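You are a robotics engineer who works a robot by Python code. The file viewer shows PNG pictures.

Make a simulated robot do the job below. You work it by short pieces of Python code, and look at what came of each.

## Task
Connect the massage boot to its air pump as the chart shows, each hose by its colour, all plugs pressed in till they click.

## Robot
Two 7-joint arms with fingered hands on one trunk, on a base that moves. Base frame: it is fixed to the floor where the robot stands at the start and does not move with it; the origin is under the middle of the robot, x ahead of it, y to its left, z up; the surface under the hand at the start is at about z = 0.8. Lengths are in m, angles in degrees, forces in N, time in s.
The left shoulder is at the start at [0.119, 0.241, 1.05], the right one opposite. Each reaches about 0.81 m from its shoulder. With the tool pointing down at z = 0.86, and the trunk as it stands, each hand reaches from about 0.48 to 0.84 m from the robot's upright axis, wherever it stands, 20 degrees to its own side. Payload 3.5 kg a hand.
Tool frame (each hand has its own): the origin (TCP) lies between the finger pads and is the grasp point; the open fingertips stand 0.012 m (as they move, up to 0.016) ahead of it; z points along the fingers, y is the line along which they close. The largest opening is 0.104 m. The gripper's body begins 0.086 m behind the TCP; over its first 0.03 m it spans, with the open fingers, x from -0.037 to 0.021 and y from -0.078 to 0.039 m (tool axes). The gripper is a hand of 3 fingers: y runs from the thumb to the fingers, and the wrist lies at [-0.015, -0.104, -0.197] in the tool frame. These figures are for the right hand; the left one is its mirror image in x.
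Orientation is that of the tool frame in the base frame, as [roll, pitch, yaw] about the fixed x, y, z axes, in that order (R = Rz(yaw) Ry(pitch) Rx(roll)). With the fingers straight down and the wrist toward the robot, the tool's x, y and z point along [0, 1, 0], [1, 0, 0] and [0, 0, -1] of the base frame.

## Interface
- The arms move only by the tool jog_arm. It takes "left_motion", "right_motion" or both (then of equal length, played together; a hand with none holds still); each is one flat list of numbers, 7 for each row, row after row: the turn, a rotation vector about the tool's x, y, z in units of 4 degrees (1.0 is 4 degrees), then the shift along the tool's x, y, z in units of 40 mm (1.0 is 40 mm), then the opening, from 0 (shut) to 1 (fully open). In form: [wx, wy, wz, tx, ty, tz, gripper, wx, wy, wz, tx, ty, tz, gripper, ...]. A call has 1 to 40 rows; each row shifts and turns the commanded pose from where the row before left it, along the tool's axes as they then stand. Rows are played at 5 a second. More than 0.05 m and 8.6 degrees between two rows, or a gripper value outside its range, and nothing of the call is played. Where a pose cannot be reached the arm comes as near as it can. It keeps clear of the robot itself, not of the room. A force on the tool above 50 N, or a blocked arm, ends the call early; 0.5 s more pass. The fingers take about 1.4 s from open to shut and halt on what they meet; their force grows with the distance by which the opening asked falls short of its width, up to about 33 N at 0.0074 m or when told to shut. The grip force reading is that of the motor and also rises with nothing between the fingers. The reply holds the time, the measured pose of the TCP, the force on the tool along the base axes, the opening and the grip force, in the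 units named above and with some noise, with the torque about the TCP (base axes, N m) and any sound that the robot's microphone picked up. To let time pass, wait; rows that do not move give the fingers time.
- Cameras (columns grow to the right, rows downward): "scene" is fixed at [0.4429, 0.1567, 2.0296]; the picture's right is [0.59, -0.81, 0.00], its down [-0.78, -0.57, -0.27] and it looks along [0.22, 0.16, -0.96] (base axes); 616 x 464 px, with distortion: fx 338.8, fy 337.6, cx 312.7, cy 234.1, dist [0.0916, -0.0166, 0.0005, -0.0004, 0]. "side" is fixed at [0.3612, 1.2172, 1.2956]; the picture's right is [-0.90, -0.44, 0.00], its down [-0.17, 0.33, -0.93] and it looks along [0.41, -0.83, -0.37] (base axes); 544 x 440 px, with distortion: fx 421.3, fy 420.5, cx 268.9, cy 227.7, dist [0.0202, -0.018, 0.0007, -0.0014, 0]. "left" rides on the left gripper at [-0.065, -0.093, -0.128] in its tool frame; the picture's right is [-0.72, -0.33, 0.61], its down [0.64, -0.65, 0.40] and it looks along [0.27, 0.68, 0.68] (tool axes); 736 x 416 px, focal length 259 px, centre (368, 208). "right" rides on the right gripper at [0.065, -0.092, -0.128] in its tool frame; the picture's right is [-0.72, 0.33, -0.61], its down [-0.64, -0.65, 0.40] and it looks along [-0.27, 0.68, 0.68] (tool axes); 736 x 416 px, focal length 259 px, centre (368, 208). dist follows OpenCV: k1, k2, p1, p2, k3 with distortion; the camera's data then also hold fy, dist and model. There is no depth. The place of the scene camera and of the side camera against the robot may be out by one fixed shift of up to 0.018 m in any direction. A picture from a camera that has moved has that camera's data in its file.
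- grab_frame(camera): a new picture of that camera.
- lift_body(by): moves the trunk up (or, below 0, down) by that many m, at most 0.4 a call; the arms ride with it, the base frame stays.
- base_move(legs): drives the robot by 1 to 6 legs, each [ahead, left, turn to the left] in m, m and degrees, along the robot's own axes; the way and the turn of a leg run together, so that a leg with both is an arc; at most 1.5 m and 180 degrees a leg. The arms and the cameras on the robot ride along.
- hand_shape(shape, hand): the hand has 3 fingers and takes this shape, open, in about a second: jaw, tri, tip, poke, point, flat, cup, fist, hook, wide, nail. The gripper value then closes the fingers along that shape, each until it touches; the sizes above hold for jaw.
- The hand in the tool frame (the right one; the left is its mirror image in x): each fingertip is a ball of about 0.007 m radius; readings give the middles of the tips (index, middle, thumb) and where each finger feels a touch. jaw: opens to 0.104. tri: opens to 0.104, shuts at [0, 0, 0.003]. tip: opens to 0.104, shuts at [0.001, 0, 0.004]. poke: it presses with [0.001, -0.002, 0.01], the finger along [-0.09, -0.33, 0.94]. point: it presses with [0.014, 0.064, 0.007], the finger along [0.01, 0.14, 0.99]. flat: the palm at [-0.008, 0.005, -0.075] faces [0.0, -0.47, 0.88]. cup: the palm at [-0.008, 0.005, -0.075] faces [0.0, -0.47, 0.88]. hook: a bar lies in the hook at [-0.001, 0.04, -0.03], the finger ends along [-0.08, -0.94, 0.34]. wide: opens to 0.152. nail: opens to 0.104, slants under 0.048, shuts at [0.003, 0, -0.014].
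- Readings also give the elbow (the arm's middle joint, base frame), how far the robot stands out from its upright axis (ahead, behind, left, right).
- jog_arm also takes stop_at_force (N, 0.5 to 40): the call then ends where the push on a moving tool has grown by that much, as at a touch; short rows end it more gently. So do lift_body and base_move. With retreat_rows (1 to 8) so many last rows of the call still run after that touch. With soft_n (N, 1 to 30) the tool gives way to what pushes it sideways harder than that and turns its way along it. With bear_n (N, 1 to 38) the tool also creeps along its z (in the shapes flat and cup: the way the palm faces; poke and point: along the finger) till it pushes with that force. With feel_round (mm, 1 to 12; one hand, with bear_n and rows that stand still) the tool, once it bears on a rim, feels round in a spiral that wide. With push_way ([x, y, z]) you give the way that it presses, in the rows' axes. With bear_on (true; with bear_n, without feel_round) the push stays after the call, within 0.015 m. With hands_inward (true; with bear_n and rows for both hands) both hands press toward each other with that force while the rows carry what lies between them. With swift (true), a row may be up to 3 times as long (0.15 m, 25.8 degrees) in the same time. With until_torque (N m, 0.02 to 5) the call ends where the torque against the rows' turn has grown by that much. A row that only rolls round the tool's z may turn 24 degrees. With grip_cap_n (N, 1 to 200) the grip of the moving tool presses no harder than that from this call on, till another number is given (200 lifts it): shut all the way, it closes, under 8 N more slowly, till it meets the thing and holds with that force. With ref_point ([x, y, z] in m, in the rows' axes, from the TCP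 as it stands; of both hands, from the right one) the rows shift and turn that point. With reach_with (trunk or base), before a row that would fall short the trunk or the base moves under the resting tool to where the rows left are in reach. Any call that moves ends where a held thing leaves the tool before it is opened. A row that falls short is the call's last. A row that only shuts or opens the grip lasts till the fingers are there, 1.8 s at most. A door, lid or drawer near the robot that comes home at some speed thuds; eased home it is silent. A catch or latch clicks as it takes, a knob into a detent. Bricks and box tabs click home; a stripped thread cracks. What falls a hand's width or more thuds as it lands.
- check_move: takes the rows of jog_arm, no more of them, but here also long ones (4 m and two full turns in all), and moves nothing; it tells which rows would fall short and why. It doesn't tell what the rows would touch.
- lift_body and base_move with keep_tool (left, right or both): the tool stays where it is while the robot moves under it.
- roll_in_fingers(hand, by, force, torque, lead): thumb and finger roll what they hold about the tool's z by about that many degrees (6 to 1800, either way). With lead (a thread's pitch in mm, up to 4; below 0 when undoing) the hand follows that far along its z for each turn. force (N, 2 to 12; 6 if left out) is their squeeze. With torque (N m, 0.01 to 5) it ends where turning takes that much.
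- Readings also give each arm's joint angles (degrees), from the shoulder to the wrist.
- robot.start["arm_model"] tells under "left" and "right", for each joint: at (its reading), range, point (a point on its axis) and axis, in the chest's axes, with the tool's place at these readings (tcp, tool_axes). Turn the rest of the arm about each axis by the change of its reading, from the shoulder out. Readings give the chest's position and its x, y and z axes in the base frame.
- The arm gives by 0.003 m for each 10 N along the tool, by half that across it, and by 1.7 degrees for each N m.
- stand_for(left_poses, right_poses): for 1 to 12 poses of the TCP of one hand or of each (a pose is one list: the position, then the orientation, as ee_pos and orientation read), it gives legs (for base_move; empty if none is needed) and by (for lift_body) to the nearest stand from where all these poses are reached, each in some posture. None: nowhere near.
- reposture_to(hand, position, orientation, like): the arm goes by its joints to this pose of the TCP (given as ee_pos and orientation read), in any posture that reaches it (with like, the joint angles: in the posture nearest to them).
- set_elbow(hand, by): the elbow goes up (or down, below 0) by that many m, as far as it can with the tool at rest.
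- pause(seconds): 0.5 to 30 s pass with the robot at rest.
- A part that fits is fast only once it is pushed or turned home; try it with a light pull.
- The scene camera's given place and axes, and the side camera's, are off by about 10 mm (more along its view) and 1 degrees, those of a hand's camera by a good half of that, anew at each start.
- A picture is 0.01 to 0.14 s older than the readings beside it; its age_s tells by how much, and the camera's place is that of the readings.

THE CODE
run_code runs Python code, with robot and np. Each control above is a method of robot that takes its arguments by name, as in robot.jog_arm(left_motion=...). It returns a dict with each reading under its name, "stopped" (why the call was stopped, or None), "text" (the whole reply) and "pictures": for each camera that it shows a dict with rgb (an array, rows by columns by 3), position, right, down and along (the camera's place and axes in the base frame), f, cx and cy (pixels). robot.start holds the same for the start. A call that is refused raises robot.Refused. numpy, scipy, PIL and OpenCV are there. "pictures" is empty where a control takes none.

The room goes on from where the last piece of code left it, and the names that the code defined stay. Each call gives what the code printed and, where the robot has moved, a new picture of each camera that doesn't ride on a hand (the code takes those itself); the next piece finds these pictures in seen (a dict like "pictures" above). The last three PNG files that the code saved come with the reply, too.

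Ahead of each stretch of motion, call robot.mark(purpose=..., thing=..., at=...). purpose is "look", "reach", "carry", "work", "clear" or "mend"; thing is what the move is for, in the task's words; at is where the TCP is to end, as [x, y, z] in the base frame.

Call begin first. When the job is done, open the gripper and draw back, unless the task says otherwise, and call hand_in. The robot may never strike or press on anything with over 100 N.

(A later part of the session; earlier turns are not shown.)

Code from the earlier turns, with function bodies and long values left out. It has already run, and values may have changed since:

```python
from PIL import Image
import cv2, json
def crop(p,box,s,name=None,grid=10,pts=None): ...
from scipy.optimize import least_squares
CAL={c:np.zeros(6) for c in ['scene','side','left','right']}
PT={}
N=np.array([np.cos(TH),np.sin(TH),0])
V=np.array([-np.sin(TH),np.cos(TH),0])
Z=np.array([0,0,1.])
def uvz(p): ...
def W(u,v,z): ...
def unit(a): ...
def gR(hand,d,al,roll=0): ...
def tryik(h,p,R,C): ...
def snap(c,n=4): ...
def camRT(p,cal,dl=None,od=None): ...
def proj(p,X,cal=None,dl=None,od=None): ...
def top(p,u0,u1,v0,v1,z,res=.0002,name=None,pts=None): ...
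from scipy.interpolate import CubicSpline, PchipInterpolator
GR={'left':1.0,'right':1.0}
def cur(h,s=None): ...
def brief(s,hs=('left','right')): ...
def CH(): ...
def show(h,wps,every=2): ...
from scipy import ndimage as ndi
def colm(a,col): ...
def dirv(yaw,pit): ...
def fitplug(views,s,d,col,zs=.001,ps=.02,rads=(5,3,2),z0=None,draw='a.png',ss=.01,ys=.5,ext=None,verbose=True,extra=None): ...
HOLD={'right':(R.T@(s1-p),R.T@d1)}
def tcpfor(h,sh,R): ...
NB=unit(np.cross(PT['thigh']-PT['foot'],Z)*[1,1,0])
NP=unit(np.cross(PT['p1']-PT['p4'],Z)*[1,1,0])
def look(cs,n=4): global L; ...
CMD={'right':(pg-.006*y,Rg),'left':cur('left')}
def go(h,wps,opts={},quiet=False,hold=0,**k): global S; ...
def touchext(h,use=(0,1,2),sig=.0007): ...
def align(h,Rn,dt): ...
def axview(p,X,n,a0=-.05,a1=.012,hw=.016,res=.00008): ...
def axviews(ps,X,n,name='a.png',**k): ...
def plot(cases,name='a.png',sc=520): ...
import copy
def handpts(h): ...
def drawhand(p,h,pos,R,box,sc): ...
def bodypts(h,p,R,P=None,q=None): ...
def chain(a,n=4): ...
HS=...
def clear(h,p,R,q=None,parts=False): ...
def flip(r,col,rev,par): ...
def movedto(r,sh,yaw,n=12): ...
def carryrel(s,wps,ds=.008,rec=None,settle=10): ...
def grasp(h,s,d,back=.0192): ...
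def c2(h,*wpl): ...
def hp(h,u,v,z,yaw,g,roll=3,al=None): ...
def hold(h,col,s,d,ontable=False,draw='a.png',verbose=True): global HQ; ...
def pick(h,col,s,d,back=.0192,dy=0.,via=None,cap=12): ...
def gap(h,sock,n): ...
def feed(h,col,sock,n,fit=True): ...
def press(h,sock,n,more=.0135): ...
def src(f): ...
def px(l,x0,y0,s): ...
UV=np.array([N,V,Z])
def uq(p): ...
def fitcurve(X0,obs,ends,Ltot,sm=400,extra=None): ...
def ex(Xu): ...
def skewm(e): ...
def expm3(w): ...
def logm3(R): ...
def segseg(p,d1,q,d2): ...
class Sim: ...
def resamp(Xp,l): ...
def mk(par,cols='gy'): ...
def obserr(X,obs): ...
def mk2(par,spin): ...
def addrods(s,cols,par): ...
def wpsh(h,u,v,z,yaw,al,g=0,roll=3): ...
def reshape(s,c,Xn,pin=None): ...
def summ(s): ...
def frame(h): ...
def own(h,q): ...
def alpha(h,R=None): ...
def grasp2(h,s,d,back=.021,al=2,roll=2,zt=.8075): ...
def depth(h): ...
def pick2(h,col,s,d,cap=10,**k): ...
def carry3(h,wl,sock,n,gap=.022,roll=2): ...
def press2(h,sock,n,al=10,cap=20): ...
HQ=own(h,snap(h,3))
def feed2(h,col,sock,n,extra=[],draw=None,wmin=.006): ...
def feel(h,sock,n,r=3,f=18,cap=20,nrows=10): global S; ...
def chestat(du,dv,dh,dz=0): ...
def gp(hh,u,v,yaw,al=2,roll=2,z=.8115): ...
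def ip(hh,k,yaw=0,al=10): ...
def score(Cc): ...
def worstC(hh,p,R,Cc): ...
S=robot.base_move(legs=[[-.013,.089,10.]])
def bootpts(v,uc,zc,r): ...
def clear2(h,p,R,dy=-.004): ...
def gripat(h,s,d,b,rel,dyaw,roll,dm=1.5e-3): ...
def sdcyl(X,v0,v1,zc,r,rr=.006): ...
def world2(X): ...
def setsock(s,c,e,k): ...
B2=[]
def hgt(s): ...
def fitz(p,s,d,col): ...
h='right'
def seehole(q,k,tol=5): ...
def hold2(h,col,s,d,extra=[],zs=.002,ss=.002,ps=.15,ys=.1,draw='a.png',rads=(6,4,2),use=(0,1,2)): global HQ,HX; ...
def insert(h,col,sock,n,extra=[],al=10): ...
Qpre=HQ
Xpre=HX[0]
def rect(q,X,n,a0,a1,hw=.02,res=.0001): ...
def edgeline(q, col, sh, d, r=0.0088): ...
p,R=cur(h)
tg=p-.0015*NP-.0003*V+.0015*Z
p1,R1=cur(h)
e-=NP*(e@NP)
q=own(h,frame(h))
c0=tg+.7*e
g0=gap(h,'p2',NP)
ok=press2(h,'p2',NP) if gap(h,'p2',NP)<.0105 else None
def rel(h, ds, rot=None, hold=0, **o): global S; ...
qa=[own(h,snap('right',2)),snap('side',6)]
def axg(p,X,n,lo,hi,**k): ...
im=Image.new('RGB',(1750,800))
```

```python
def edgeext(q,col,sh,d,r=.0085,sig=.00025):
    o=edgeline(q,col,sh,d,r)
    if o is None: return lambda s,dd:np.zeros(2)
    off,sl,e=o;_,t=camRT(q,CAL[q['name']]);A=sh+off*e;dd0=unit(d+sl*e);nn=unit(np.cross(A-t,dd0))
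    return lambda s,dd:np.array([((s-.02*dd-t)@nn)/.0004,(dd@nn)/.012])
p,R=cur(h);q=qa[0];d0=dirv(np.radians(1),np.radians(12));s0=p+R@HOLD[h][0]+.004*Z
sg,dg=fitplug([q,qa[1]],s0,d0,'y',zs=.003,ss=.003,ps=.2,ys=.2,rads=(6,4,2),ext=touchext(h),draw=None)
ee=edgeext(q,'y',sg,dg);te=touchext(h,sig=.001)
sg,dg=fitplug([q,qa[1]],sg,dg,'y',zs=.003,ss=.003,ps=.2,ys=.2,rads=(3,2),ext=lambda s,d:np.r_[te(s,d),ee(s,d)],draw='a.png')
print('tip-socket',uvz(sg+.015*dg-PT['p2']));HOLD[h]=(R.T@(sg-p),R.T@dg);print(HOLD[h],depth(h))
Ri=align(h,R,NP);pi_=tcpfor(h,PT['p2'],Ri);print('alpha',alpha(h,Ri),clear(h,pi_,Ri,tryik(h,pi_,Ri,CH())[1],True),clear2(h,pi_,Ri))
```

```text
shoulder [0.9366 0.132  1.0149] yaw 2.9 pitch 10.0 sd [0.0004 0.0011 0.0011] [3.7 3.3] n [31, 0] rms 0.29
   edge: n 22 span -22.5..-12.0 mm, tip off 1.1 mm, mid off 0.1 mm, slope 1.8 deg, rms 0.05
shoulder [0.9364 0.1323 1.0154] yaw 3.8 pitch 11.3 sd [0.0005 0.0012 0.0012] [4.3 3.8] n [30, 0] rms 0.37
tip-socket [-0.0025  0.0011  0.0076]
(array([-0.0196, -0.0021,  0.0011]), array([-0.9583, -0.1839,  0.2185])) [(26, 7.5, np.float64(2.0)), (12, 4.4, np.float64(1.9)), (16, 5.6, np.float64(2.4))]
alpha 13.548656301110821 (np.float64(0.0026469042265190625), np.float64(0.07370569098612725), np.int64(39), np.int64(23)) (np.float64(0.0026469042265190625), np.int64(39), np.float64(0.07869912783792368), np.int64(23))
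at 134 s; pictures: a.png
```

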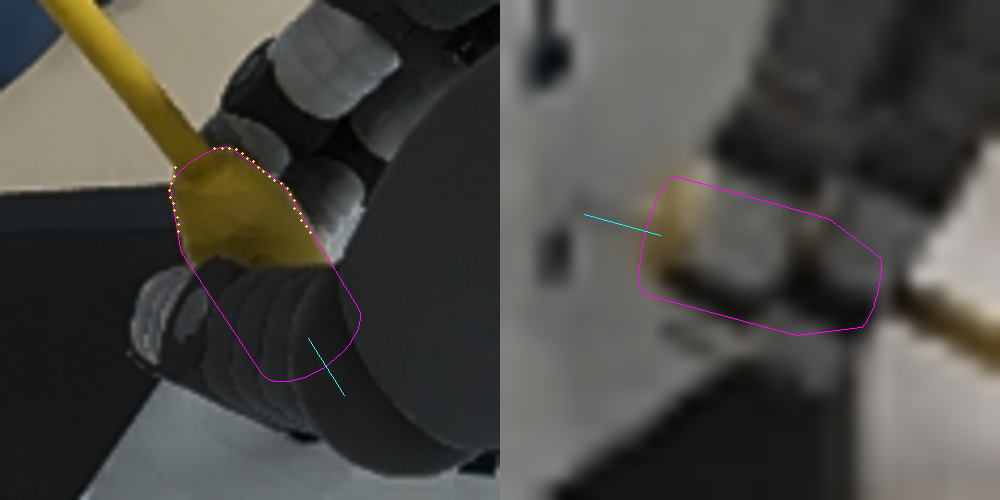

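```python
def meas(h,col,extra=[],draw=None,use=(0,1,2)):
    global HQ,HX
    HQ=own(h,frame(h));p,R=cur(h);HX=[frame(c) for c in extra];s0,d0=p+R@HOLD[h][0],R@HOLD[h][1];te=touchext(h,use,sig=.001)
    sg,dg=fitplug([HQ]+HX,s0,d0,col,zs=.002,ss=.002,ps=.15,ys=.1,rads=(6,3),ext=te,draw=None,verbose=False)
    ee=edgeext(HQ,col,sg,dg)
    sg,dg=fitplug([HQ]+HX,sg,dg,col,zs=.002,ss=.002,ps=.08,ys=.08,rads=(2,),ext=lambda s,d:np.r_[te(s,d),ee(s,d)],draw=draw)
    HOLD[h]=(R.T@(sg-p),R.T@dg);print('   turned %.1f'%np.degrees(np.arccos(min(1,dg@d0))),'rel alpha %.1f'%np.degrees(np.arcsin(HOLD[h][1][2])),[tuple(None if x is None else float(x) for x in t) for t in depth(h)]);return sg,dg
def tiperr(h,sock,n):
    p,R=cur(h);sg,dg=p+R@HOLD[h][0],R@HOLD[h][1];e=PT[sock]-sg-.015*dg;return e-n*(e@n),(PT[sock]-sg)@n,dg,sg+.015*dg-p
def steer(h,sock,n,to,rg=.8,g=1.,step=.004,**o):
    e,ga,dg,tp=tiperr(h,sock,n);w=rg*np.cross(dg,n);d=g*e-(expm3(w)@tp-tp)+(ga-to)*n;k=int(max(1,np.ceil(np.linalg.norm(d)/step),np.ceil(np.degrees(np.linalg.norm(w))/5)))
    print('   steer: err',uvz(e),'gap %.4f'%ga,'turn',np.degrees(uvz(w)).round(1));rel(h,[d/k]*k,[w/k]*k,**o)
def push(h,sock,n,to=.006,f=7):
    e,ga,dg,tp=tiperr(h,sock,n);print('   push: err',uvz(e),'gap %.4f'%ga);k=int(np.ceil((ga-to)/.004));ds=[(ga-to)/k*n]*k;ds[0]=ds[0]+.6*e;rel(h,ds,stop_at_force=f);print('gap now %.4f'%gap(h,sock,n));return gap(h,sock,n)<.0105
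def press3(h,sock,n,al=10,cap=20):
    p,R=cur(h);t=np.radians(max(0,al-alpha(h)));w=t*np.cross(n,Z);g0=gap(h,sock,n);d=(g0+.006)*n-(expm3(w)@(.012*n)-.012*n);k=4
    rel(h,[d/k]*k,[w/2,w/2,0*w,0*w],hold=1,stop_at_force=24,grip_cap_n=cap)
    for k in range(4):
        print('gap now %.4f'%gap(h,sock,n))
        if 'heard' in S['text']: return True
        if S['stopped'] or abs(np.array(S[h+'_contact_force'])@n)>20 or k==3: return False
        rel(h,[.0025*n],hold=1,stop_at_force=24)
steer(h,'p2',NP,.024,rg=.85,grip_cap_n=13)
meas(h,'y');steer(h,'p2',NP,.019,rg=.3)
meas(h,'y');Qpre=HQ;Xpre=snap('side',2)
e,ga,dg,tp=tiperr(h,'p2',NP);ok=None
if np.linalg.norm(e)<.003:
    if push(h,'p2',NP): ok=press3(h,'p2',NP,al=14)
    else: ok=feel(h,'p2',NP,r=4,nrows=3)
print(ok)
qa=[own(h,frame('right')),snap('side',3)]
im=Image.new('RGB',(1750,800));im.paste(axview(qa[0],PT['p2'],NP,a0=-.06,a1=.01),(0,0));im.paste(axg(qa[1],PT['p2'],NP,90,180,a0=-.06,a1=.01),(875,0));im.paste(axview(Qpre,PT['p2'],NP,a0=-.06,a1=.01),(0,400));im.paste(axg(Xpre,PT['p2'],NP,110,190,a0=-.06,a1=.01),(875,400));im.save('b.png')
```

```text
steer: err [ 0.     -0.0011 -0.0076] gap 0.0172 turn [-0.   9.5 -3. ]
t 135.5 stopped None
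right uvz [0.9095 0.1311 1.0052] rpy [176.0, 15.4, -161.0] F(uvz) [ 0.3  0.4 -0.2] w 0.0106 gf 12.7 
   tips [[0.0055, 0.0112, 0.0039], [-0.0094, 0.0126, 0.0027], [-0.0004, -0.0108, 0.0017]] q [90.8, 32.4, -93.3, 67.2, 125.5, -56.6, -83.0] elbow [ 0.6588 -0.1327  1.2239]
  > right_touch: [[0.0046, 0.009, 0.0], [-0.0098, 0.0068, 0.0009], [-0.0009, -0.0067, -0.0003]]
  > right joints allow a turn about the tool's z of: [30.0, -50.0]
   moved [-0.0086  0.0013 -0.0031]
   edge: n 21 span -22.5..-12.5 mm, tip off -0.6 mm, mid off -0.2 mm, slope -0.7 deg, rms 0.05
shoulder [0.9285 0.1316 1.0104] yaw -1.8 pitch 2.2 sd [0.0004 0.0009 0.0008] [2.7 2.3] n [31] rms 0.37
   turned 2.7 rel alpha 11.9 [(26.0, 9.5, 3.9), (13.0, 5.5, 1.8), (16.0, 5.2, 2.0)]
   steer: err [-0.      0.0011 -0.0001] gap 0.0251 turn [-0.   0.7  0.6]
t 136.1 stopped None
right uvz [0.916  0.131  1.0054] rpy [176.3, 14.7, -160.3] F(uvz) [-0.4  1.1 -1. ] w 0.0102 gf 12.9 
   tips [[0.0055, 0.0112, 0.0039], [-0.0108, 0.0105, 0.0027], [0.001, -0.0106, 0.0024]] q [90.6, 30.4, -92.8, 63.2, 126.2, -58.9, -84.5] elbow [ 0.6646 -0.128   1.2248]
  > right_touch: [[0.0043, 0.0086, -0.0005], [-0.0097, 0.0068, -0.0002], [-0.0011, -0.0071, -0.0026]]
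  > right joints allow a turn about the tool's z of: [40.0, -40.0]
   moved [ 0.0065 -0.0002  0.0002]
   edge: n 23 span -22.5..-11.5 mm, tip off 0.4 mm, mid off -0.0 mm, slope 0.8 deg, rms 0.06
shoulder [0.9341 0.132  1.0127] yaw 0.9 pitch 4.9 sd [0.0004 0.0008 0.0008] [2.7 2.4] n [28] rms 0.31
   turned 3.9 rel alpha 8.9 [(26.0, 10.5, 4.4), (10.0, 6.9, 2.9), (17.0, 7.7, 5.0)]
None
at 136 s; pictures: scene, side, b.png
```

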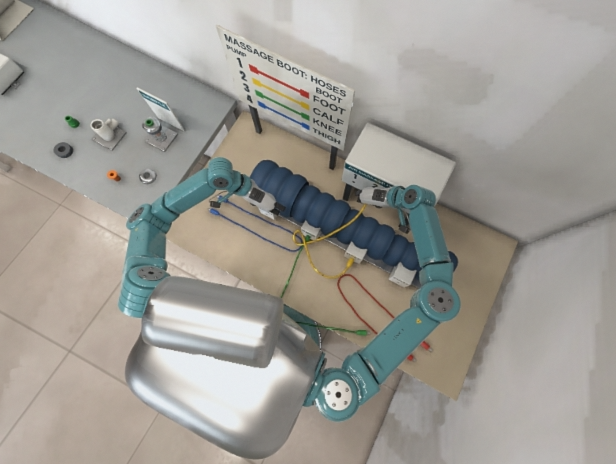

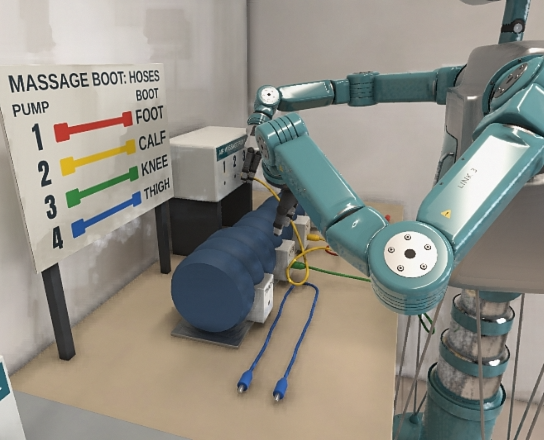

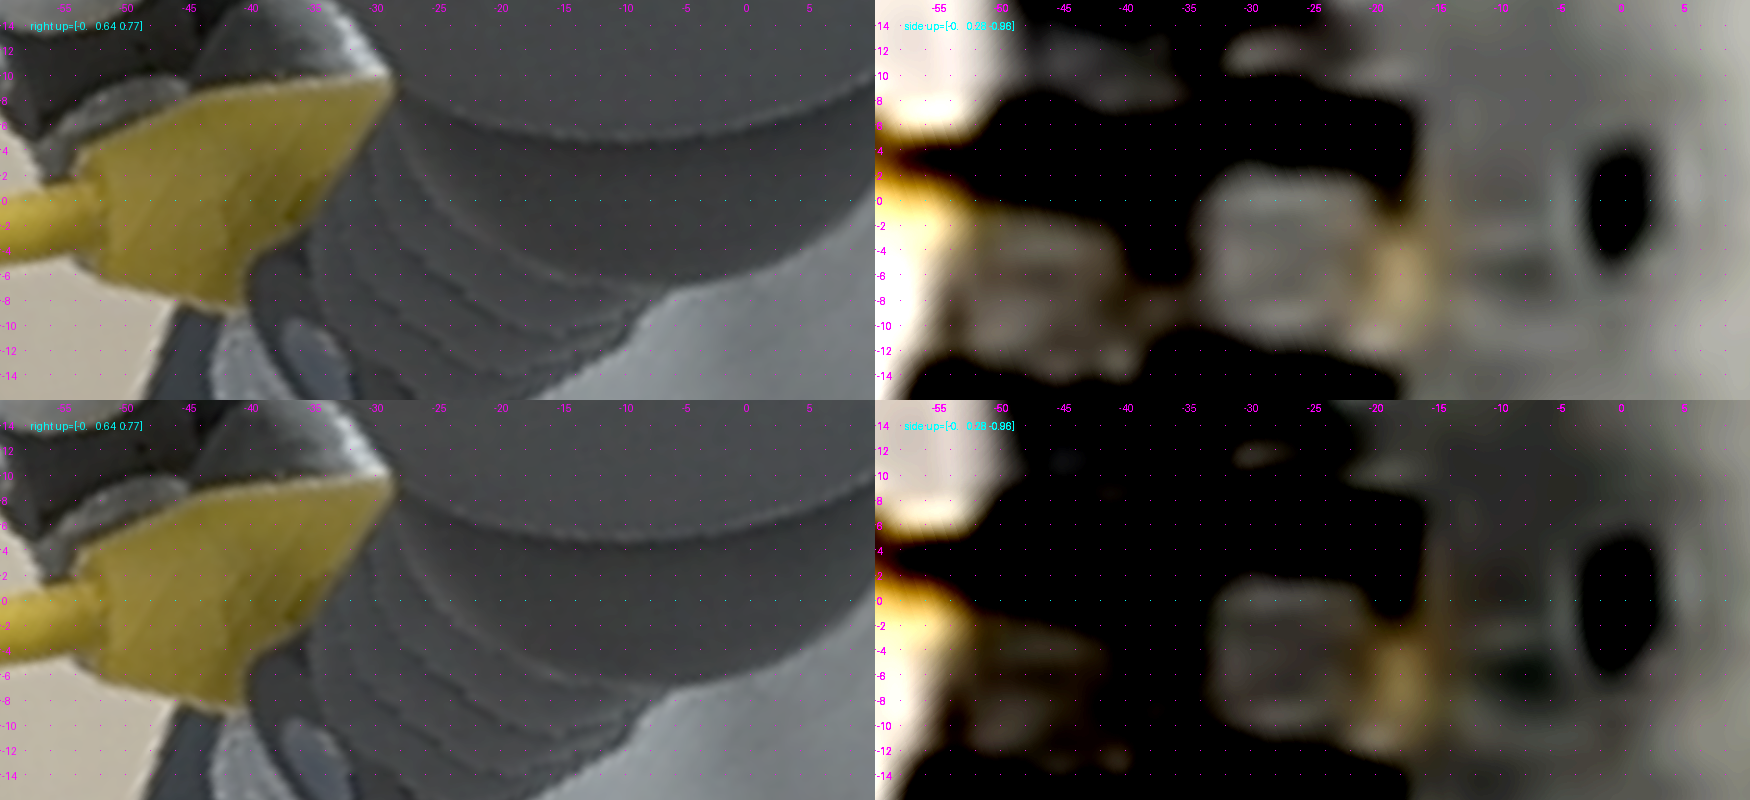

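```python
PTk=PT['p2'].copy();PT['p2']=PTk-.0008*Z
steer(h,'p2',NP,.0182,rg=.6,step=.006,grip_cap_n=9)
meas(h,'y');Qpre=HQ;Xpre=snap('side',4)
PT['p2']=PTk-.0004*Z
e,ga,dg,tp=tiperr(h,'p2',NP);ok=None
if np.linalg.norm(e)<.003:
    if push(h,'p2',NP,f=6): ok=press3(h,'p2',NP,al=15,cap=16)
PT['p2']=PTk;print(ok)
def quad(h,sock,n,name='b.png'):
    global qa
    qa=[own(h,frame(h)),snap('side',4)]
    im=Image.new('RGB',(1750,800));im.paste(axview(qa[0],PT[sock],n,a0=-.06,a1=.01),(0,0));im.paste(axg(qa[1],PT[sock],n,60,190,a0=-.06,a1=.01),(875,0));im.paste(axview(Qpre,PT[sock],n,a0=-.06,a1=.01),(0,400));im.paste(axg(Xpre,PT[sock],n,60,190,a0=-.06,a1=.01),(875,400));im.save(name)
quad(h,'p2',NP)
```

```text
steer: err [ 0.     -0.0001 -0.004 ] gap 0.0195 turn [-0.   2.9 -0.4]
t 136.8 stopped None
right uvz [0.9163 0.1315 1.0038] rpy [175.4, 11.7, -161.1] F(uvz) [-1.  -0.4 -1. ] w 0.0089 gf 5.3 
   tips [[0.005, 0.0072, 0.0022], [-0.0102, 0.0087, 0.0017], [0.0001, -0.0043, 0.0016]] q [90.2, 28.3, -92.2, 58.8, 127.6, -62.0, -84.6] elbow [ 0.6676 -0.1143  1.2218]
  > right_touch: [[0.0066, 0.0113, -0.0136], -, [-0.0013, -0.008, -0.0202]]
  > right joints allow a turn about the tool's z of: [40.0, -30.0]
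   moved [ 0.0003  0.0006 -0.0016]
shoulder [0.9295 0.1306 1.016 ] yaw 0.8 pitch -8.3 sd [0.0005 0.0012 0.0014] [3.3 3.2] n [12] rms 0.70
   turned 10.1 rel alpha 18.9 [(17.0, 17.2, 15.8), (3.0, 12.2, None), (10.0, 14.4, 21.8)]
None
at 137 s; pictures: scene, side, b.png
```

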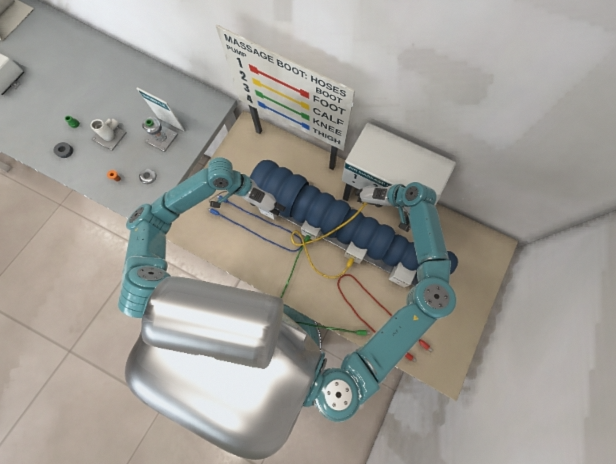

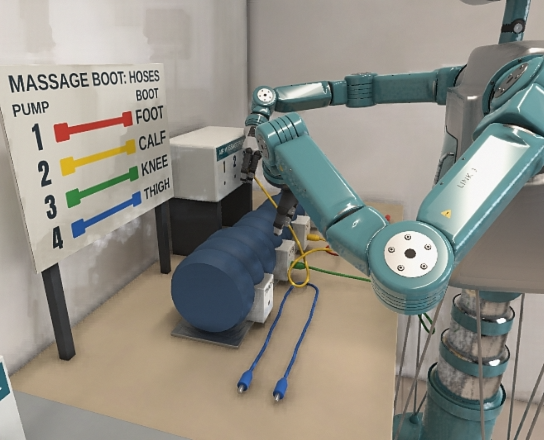

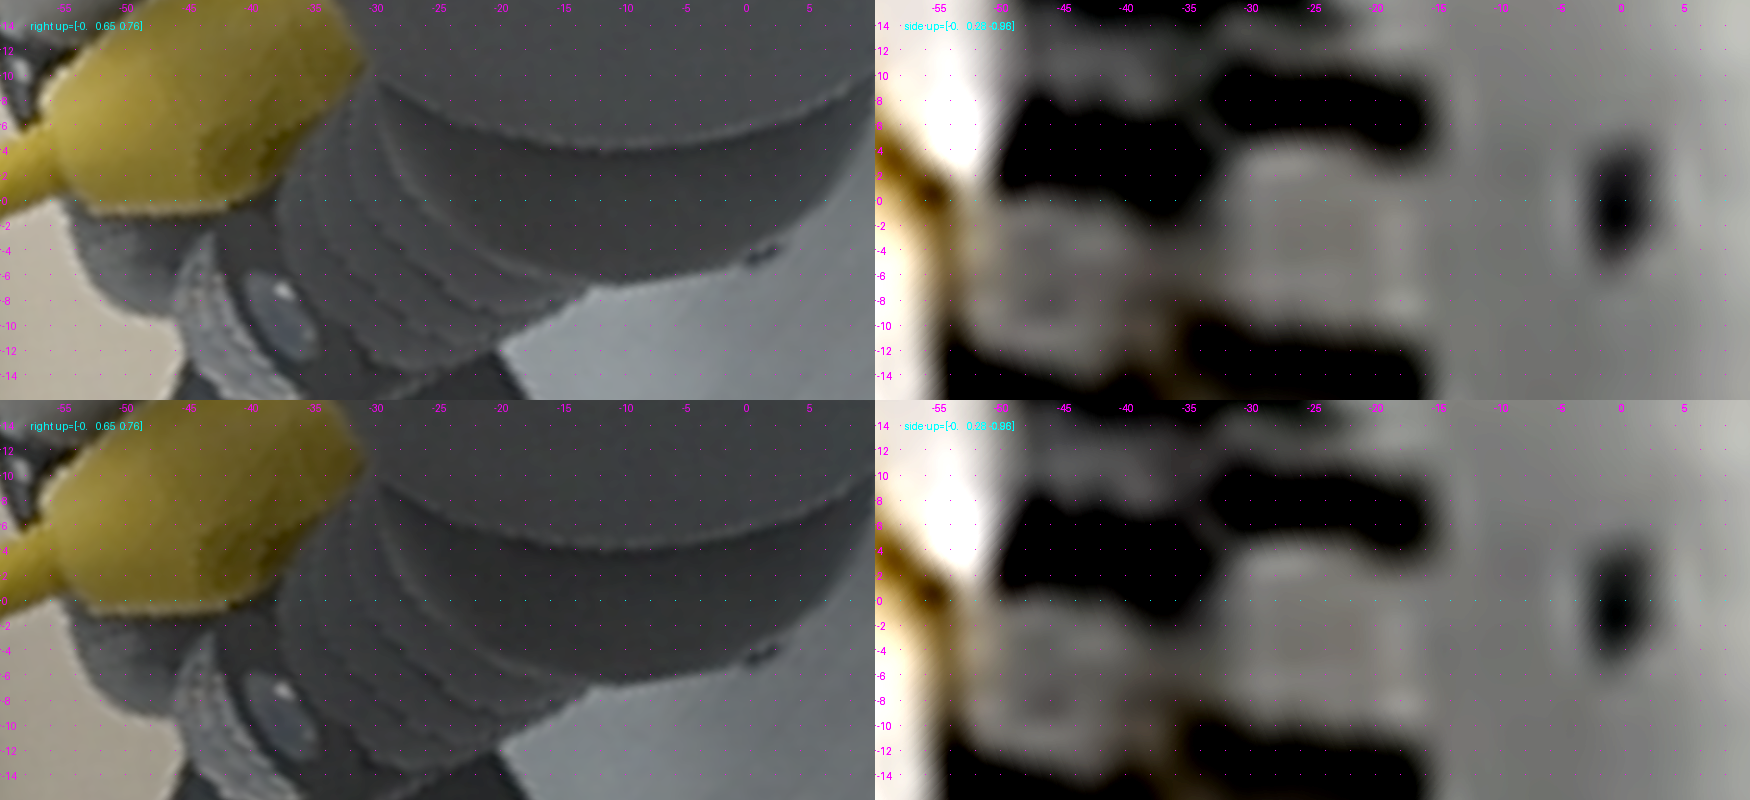

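```python
look(['scene','side','left','right'])
crop(L['right'],(280,170,480,350),5,'a.png',grid=0)
crop(L['side'],(220,130,340,300),7,'b.png',grid=10)
p,R=cur(h);q=own(h,L['right']);q['occ'][:]=False
for pit in(25,40,55):
    d0=dirv(np.radians(0),np.radians(pit));tail=W(.9,.128,1.01);sg,dg=fitplug([q],tail+.033*d0,d0,'y',zs=.005,ss=.005,ps=.3,ys=.3,rads=(10,7,4,2),ext=touchext(h,(0,2),sig=.0015),draw='c.png')
print(R.T@(sg-p),R.T@dg);print(S['text'])
```

```text
shoulder [0.9265 0.1306 1.0334] yaw -5.1 pitch 33.3 sd [0.0008 0.0023 0.0015] [6.6 4.5] n [32] rms 0.44
shoulder [0.925  0.1286 1.0348] yaw -11.8 pitch 38.1 sd [0.0013 0.0024 0.0015] [7.3 4.4] n [32] rms 0.44
shoulder [0.9237 0.1268 1.0355] yaw -18.5 pitch 40.6 sd [0.0014 0.0024 0.0012] [7.7 3.6] n [34] rms 0.42
[-0.0127 -0.0036 -0.0302] [-0.7821 -0.3266 -0.5307]
clock: 136.8
left_ee_pos: [0.6823, 0.5087, 0.996]
left_orientation: [176.7, -12.1, 11.1]
left_contact_force: [-0.6, -0.1, 0.7]
left_ft_torque: [-0.01, 0.01, 0.0]
left_grip_width: 0.032
left_grasp_force: 0.1
left_shape: jaw
left_fingertips: [[-0.0062, 0.0231, 0.0038], [0.011, 0.0233, 0.0037], [0.0001, -0.024, 0.0026]]
left_joint angles: [39.1, 41.5, -28.7, 115.9, 78.8, -81.4, -45.8]
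left_elbow: [0.4093, 0.7331, 1.0691]
right_ee_pos: [0.8875, 0.2632, 1.0038]
right_orientation: [175.4, 11.7, -161.1]
right_contact_force: [-0.9, -0.5, -1.0]
right_ft_torque: [0.03, 0.01, -0.01]
right_grip_width: 0.0089
right_grasp_force: 5.3
right_shape: jaw
right_fingertips: [[0.005, 0.0072, 0.0022], [-0.0102, 0.0087, 0.0017], [0.0001, -0.0043, 0.0016]]
right_touch: [[0.0066, 0.0113, -0.0136], -, [-0.0013, -0.008, -0.0202]]
right_joint angles: [90.2, 28.3, -92.2, 58.8, 127.6, -62.0, -84.6]
right_elbow: [0.6771, -0.0161, 1.2218]
right joints allow a turn about the tool's z of: [40.0, -30.0]
trunk travel left (down, up): [-0.345, 0.409]
robot x, y, heading: [0.2876, 0.2759, 10.4]
stands out: [0.633, 0.24, 0.507, 0.423]
chest position: [0.3191, 0.2821, 1.2509]
chest axes: [[0.9795, 0.1784, -0.0938], [-0.1792, 0.9838, 0.0], [0.0923, 0.0168, 0.9956]]
at 137 s; pictures: a.png, b.png, c.png
```

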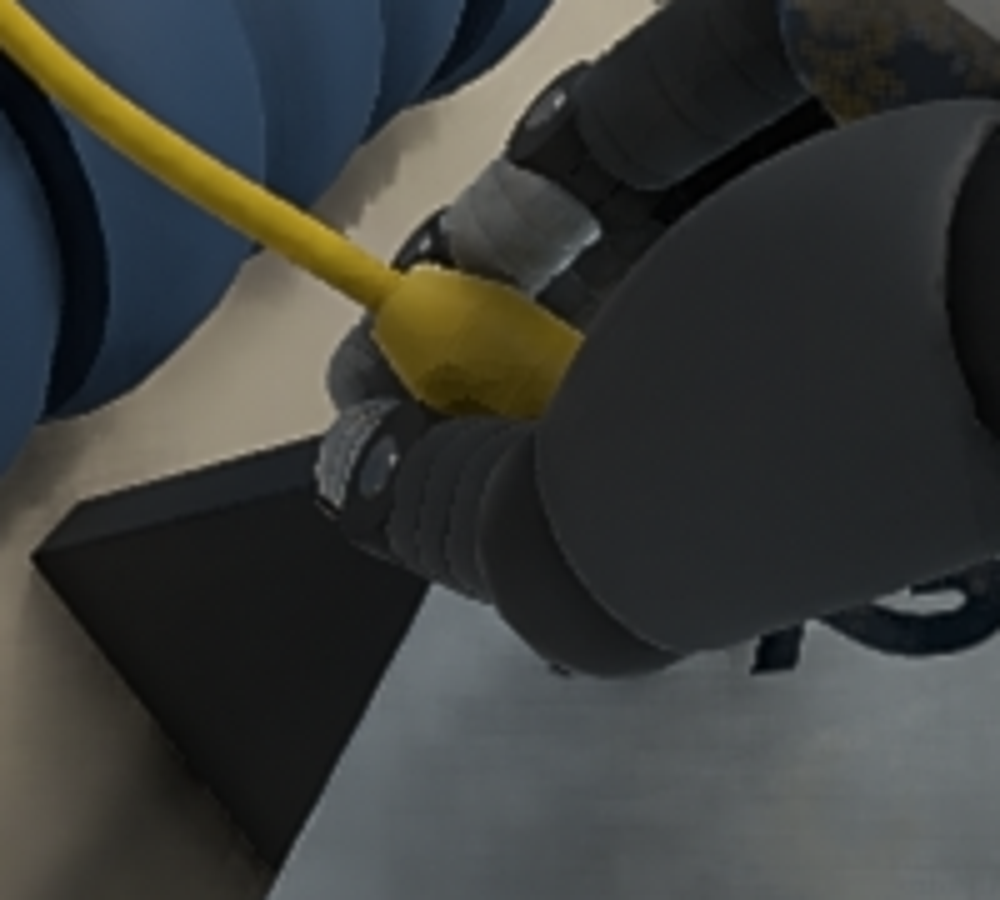

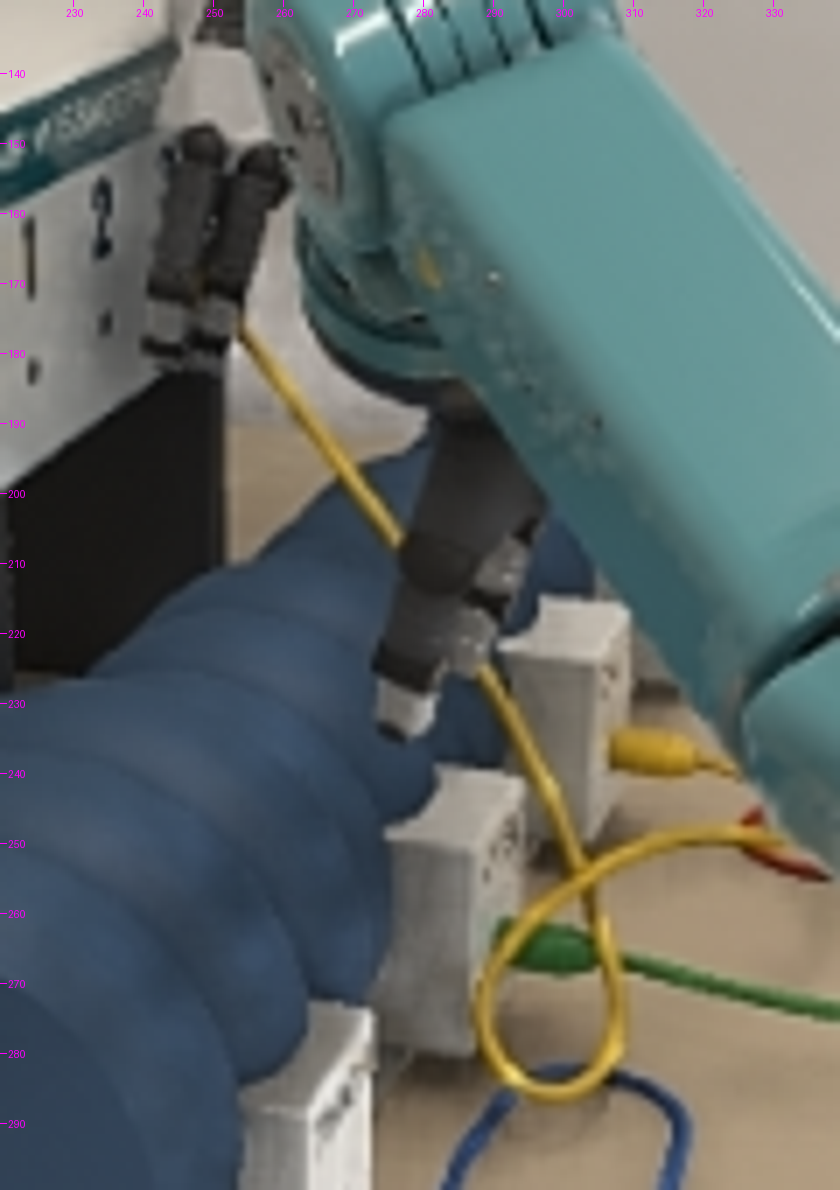

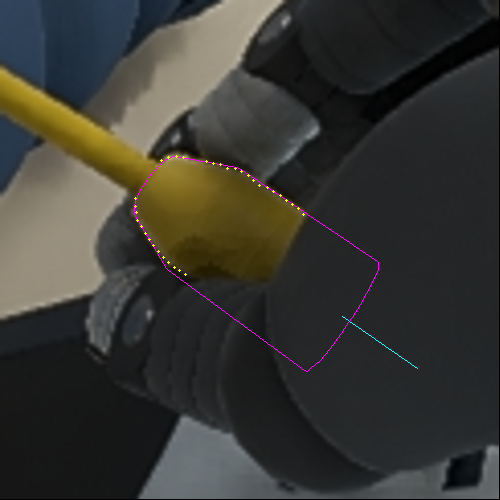

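```python
sideP=px([(245,335),(300,405),(350,470),(398,540),(488,675),(530,755),(565,830),(590,900),(612,980),(610,1050),(575,1092),(530,1092),(492,1055),(485,1000),(515,935),(570,880),(650,842),(740,830)],220,130,7)
rightP=px([(385,290),(250,210),(100,120),(10,25)],280,170,5)
OY=[(L['side'],sideP),(L['right'],rightP)]
cs=[];B3=[]
for i in(1,4,7):
    s=copy.deepcopy(B2[i]);s.grab('y','A');s.move('yA',[(.918,.119,.939,-24,-15),(.903,.127,.985,-12,-6),(.935,.132,1.011,0,0)]);print(i,'at p2',summ(s));a=s.X('y').copy()
    s.move('yA',[(.925,.129,1.035,-15,40)]);print('   now',summ(s),obserr(s.X('y'),OY));B3.append(s);cs.append((str(i),[('y',a,1)]+s.case()[1]))
plot(cs,'a.png')
top(L['scene'],.55,1.02,-.1,.5,.87,res=.0006,name='b.png')
Image.fromarray(L['left']['rgb']).resize((1472,832),Image.BICUBIC).save('c.png')
```

```text
1 at p2 Mend(spin,pitch,yaw) [ 0.  -5.3 -3.1] Fend [-0.31  0.31 -0.77]  max|Mpitch| 6.1 max|Myaw| 3.6
   now Mend(spin,pitch,yaw) [-0.   0.3 -0.7] Fend [-0.75  0.05 -0.14]  max|Mpitch| 4.8 max|Myaw| 2.7 [2.1, 1.3]
4 at p2 Mend(spin,pitch,yaw) [ 0.  -7.  -4.2] Fend [-0.29  0.37 -0.95]  max|Mpitch| 7.8 max|Myaw| 4.5
   now Mend(spin,pitch,yaw) [-0.1  0.8 -1.4] Fend [-0.99  0.12 -0.14]  max|Mpitch| 6.4 max|Myaw| 3.9 [4.0, 1.7]
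7 at p2 Mend(spin,pitch,yaw) [-0.1 -8.4 -5.7] Fend [-0.36  0.46 -1.12]  max|Mpitch| 9.6 max|Myaw| 5.8
   now Mend(spin,pitch,yaw) [-0.2  1.2 -1.9] Fend [-1.25  0.16 -0.15]  max|Mpitch| 8.1 max|Myaw| 5.6 [3.8, 2.0]
at 137 s; pictures: a.png, b.png, c.png
```

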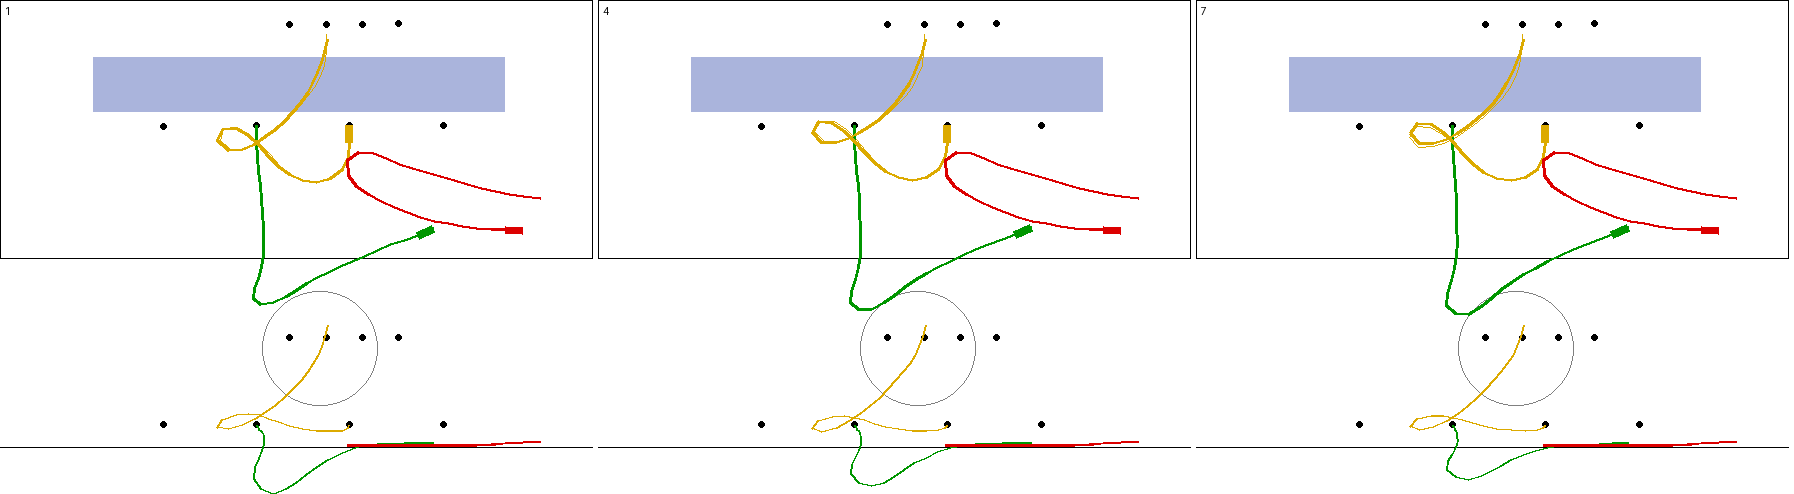

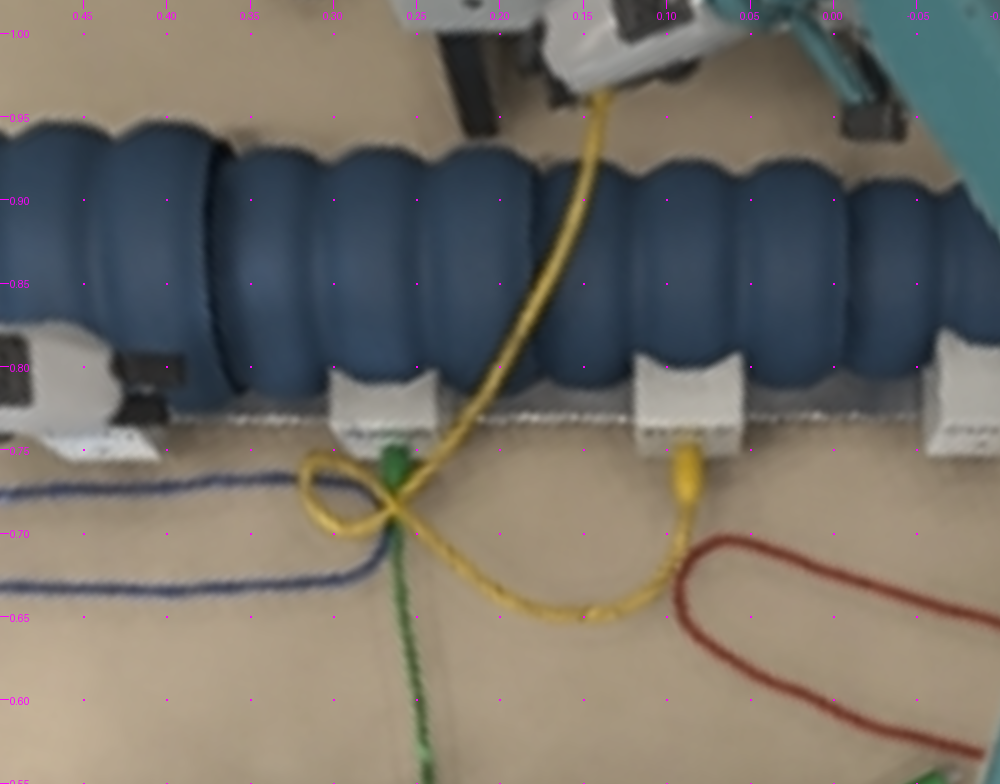

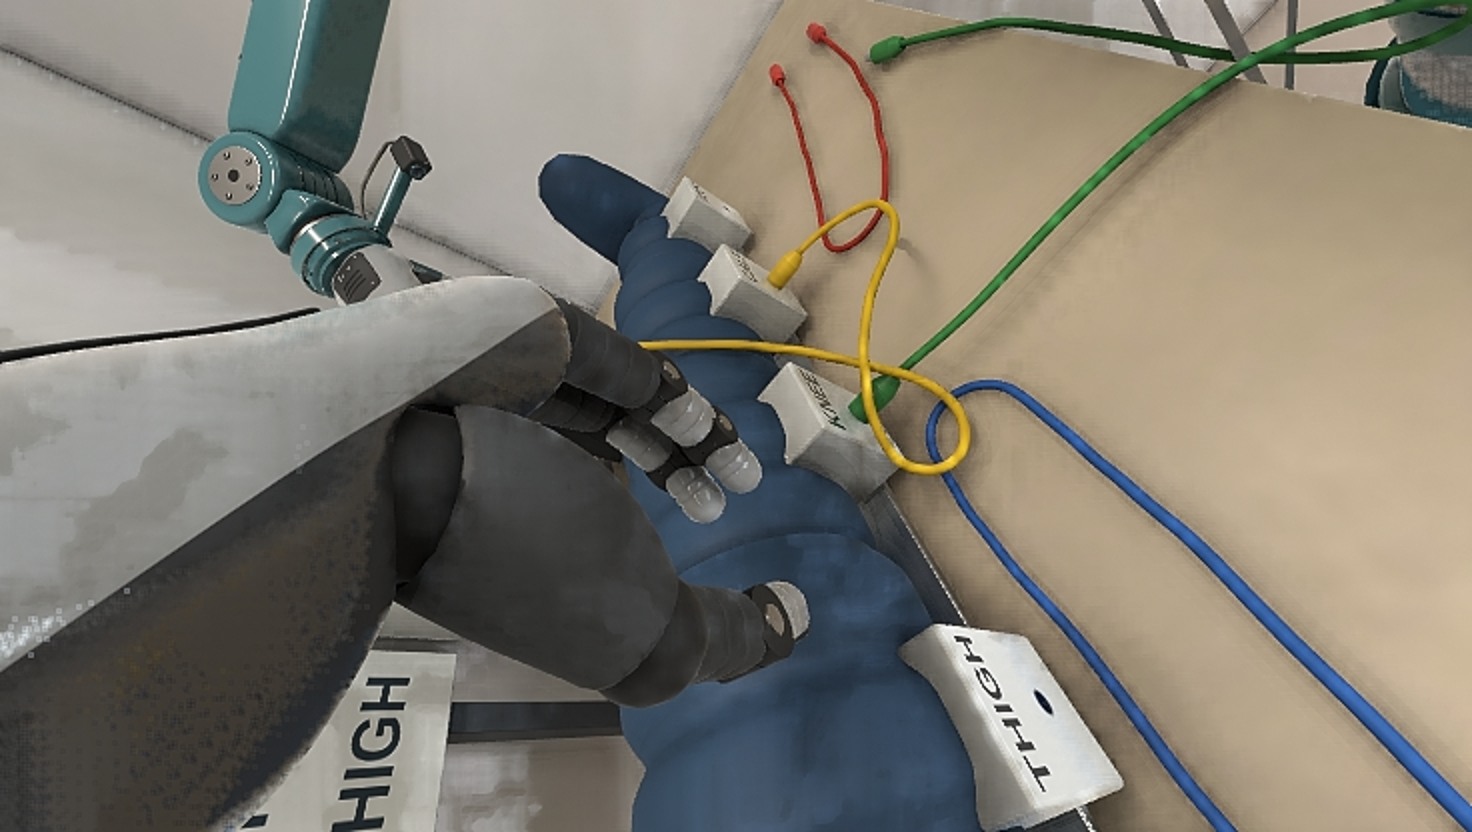

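```python
def trace(p,col,pts,hw=5):
    # centre of the coloured band across each given point
    out=[];img=p['rgb'].astype(float);pts=np.array(pts,float)
    for i,c in enumerate(pts):
        t=unit(pts[min(i+1,len(pts)-1)]-pts[max(i-1,0)]);nn=np.array([t[1],-t[0]]);ts=np.arange(-hw,hw+.01,.2);xy=c+np.outer(ts,nn)
        m=colm(np.stack([ndi.map_coordinates(img[...,k],[xy[:,1],xy[:,0]],order=1) for k in range(3)],1),col);w=np.clip(m-.5*m.max(),0,.25*m.max());out.append(c+nn*(w@ts)/w.sum())
    return np.array(out)
scP=proj(L['scene'],np.array([W(1.02-y*.0006,.5-x*.0006,.87) for x,y in[(600,105),(592,150),(575,215),(545,285),(510,350),(470,420),(425,475),(385,510),(345,528),(310,500),(320,460),(360,470),(430,545),(500,595),(580,614),(650,600),(682,550)]]))
leftP=np.array([(650,346),(740,346),(800,352),(900,370),(950,400),(965,440),(930,468),(885,450),(866,390),(872,310),(892,240),(880,205),(830,222)])/2-.5
scP[:7]=trace(L['scene'],'y',scP[:7],3);sideP[:4]=trace(L['side'],'y',sideP[:4],3);rightP=trace(L['right'],'y',rightP,8)
OY=[(L['side'],sideP),(L['left'],leftP),(L['right'],rightP),(L['scene'],scP)]
X0=B3[0].X('y')[1:-1];sg,dg=fitplug([q],W(.9265,.1306,1.0334),dirv(np.radians(-5),np.radians(35)),'y',zs=.005,ss=.005,ps=.1,ys=.1,rads=(4,2),ext=touchext(h,(0,2),sig=.0015),draw=None)
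XY=fitcurve(X0,OY,[(0,uq(sg-.033*dg),.001),(-1,uq(PT['calf']-.033*N),.001)],.70);print(obserr(XY,OY))
for i in range(7):
    d=unit(XY[i]-XY[i+1]);print(i,XY[i].round(4),'yaw %.0f pitch %.0f'%(np.degrees(np.arctan2(d[1],d[0])),np.degrees(np.arcsin(d[2]))))
sA,dA=sg,dg;HOLD['right']=(R.T@(sg-p),R.T@dg)
B4=[]
for i in(0,1):
    s=copy.deepcopy(B3[i]);s.move('yA',[(*uq(sg),-7,36)]);print(obserr(s.X('y'),OY),s.X('y')[:6].round(3).tolist());B4.append(s)
    for j,t in((3,.1),(3,.6),(4,.1)):
        s2=copy.deepcopy(s);s2.grab('y',j,'L',t=t);del s2.grips['yA'];s2.settle(40);G=s2.grips['L'];print('  pinch',j,t,G['p'].round(3),s2.desc('y','A'),'M',(G['M']*100).round(1),'F',G['F'].round(2))
```

```text
shoulder [0.926  0.1298 1.034 ] yaw -7.5 pitch 35.1 sd [0.0007 0.0017 0.0011] [4.1 2.7] n [34] rms 0.48
cost 187.13464108429687
[0.3, 1.1, 0.7, 0.7]
0 [0.8972 0.1351 1.0135] yaw -18 pitch 44
1 [0.8785 0.141  0.9947] yaw -22 pitch 41
2 [0.8597 0.1487 0.9767] yaw -27 pitch 37
3 [0.8404 0.1586 0.9602] yaw -32 pitch 34
4 [0.8212 0.1705 0.9451] yaw -35 pitch 33
5 [0.8025 0.1835 0.9304] yaw -39 pitch 33
6 [0.7846 0.1978 0.9156] yaw -42 pitch 34
[2.1, 3.9, 2.4, 1.0] [[0.925, 0.13, 1.033], [0.899, 0.134, 1.014], [0.878, 0.139, 0.995], [0.859, 0.146, 0.976], [0.839, 0.157, 0.96], [0.82, 0.169, 0.944]]
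  pinch 3 0.1 [0.857 0.147 0.975] yA [0.93  0.108 1.011] yaw -28 pitch 17 M [ 1.   1.2 -0.5] F [-0.29  0.17 -0.51]
  pinch 3 0.6 [0.847 0.153 0.967] yA [0.93  0.108 1.011] yaw -28 pitch 17 M [ 1.1  1.5 -0.5] F [-0.29  0.17 -0.51]
  pinch 4 0.1 [0.837 0.158 0.958] yA [0.935 0.095 0.976] yaw -32 pitch -1 M [ 1.5  1.9 -0.4] F [-0.3   0.16 -0.5 ]
[3.9, 7.6, 1.7, 1.5] [[0.925, 0.131, 1.033], [0.899, 0.134, 1.013], [0.878, 0.14, 0.995], [0.859, 0.148, 0.977], [0.839, 0.16, 0.961], [0.82, 0.173, 0.945]]
  pinch 3 0.1 [0.857 0.149 0.975] yA [0.928 0.107 1.01 ] yaw -30 pitch 17 M [ 1.5  1.7 -0.8] F [-0.32  0.21 -0.58]
  pinch 3 0.6 [0.847 0.155 0.967] yA [0.928 0.107 1.01 ] yaw -30 pitch 17 M [ 1.6  2.  -0.8] F [-0.32  0.21 -0.58]
  pinch 4 0.1 [0.837 0.161 0.959] yA [0.931 0.093 0.978] yaw -35 pitch -0 M [ 2.1  2.5 -0.6] F [-0.32  0.19 -0.58]
at 137 s; pictures: none, as the robot has not moved
```

```python
def hosept(X,t):
    f=CubicSpline(np.arange(len(X)),X);return f(t)@UV,-unit(f(t,1))@UV
ph,dh_=hosept(XY,2.6);Rl=gR('left',dh_,0,-2);pl=ph+Rl[:,2]*(-.0018)
print(uvz(ph),uvz(dh_),uvz(pl))
wl=[hp('left',.775,.30,1.01,-10,.28,2,22),(pl-.035*Rl[:,2]+.01*V,Rl,.26),(pl-.022*Rl[:,2],Rl,.26)]
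c2('left',wl,[(pl,Rl,.26)]);show('left',wl+[(pl,Rl,.26)],3)
def hs(h,p,R):
    m=np.array([-1,1,1.]) if h=='left' else np.ones(3);A,w=handpts(h);return np.vstack([HS[:,:3]*m,A,[w]])@R.T+p,np.r_[HS[:,3],np.zeros(len(A)),.055]
def hh_(pl,Rl,pr,Rr):
    a,ra=hs('left',pl,Rl);b,rb=hs('right',pr,Rr);D=np.linalg.norm(a[:,None]-b,axis=2)-ra[:,None]-rb;return D.min().round(3),np.unravel_index(D.argmin(),D.shape)
print('now',hh_(pl,Rl,*cur('right')),'hover',hh_(*wl[1][:2],*cur('right')))
sP,dP=W(.93,.106,1.008),dirv(np.radians(-29),np.radians(15))
pr,Rr=gripat('right',sP,dP,.0215,13,5,2,dm=.001);print(uvz(pr),alpha('right',Rr),'regrip',hh_(pl,Rl,pr,Rr),clear2('right',pr,Rr),clear2('left',pl,Rl))
```

```text
[0.8482 0.1544 0.9666] [ 0.7078 -0.3738  0.5995] [0.8472 0.1549 0.968 ]
8 every row is in reach
1 [0.7511 0.3922 0.9987] [ 46.  46. -38. 116.  82. -74. -45.] e 0.000 m 28 elbow [0.523  0.6825 1.0929]
4 [0.7756 0.2982 1.01  ] [ 61.  36. -57. 111.  77. -66. -47.] e 0.000 m 33 elbow [0.5836 0.6392 1.1145]
7 [0.8176 0.2004 1.0015] [ 65.  21. -63.  94.  79. -58. -68.] e 0.000 m 44 elbow [0.6217 0.5674 1.1116]
10 [0.8472 0.1549 0.968 ] [ 65.  12. -66.  79.  82. -53. -82.] e 0.000 m 35 elbow [0.6314 0.518  1.1053]
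now (np.float64(0.044), (np.int64(31), np.int64(19))) hover (np.float64(0.052), (np.int64(35), np.int64(18)))
[0.9116 0.1162 1.0029] 27.991410995247318 regrip (np.float64(0.043), (np.int64(37), np.int64(41))) (np.float64(0.013976440250491684), np.int64(7), np.float64(0.06529107597816304), np.int64(35)) (np.float64(0.08610797572419278), np.int64(35), np.float64(0.022282813556330654), np.int64(35))
at 137 s; pictures: scene, side
```

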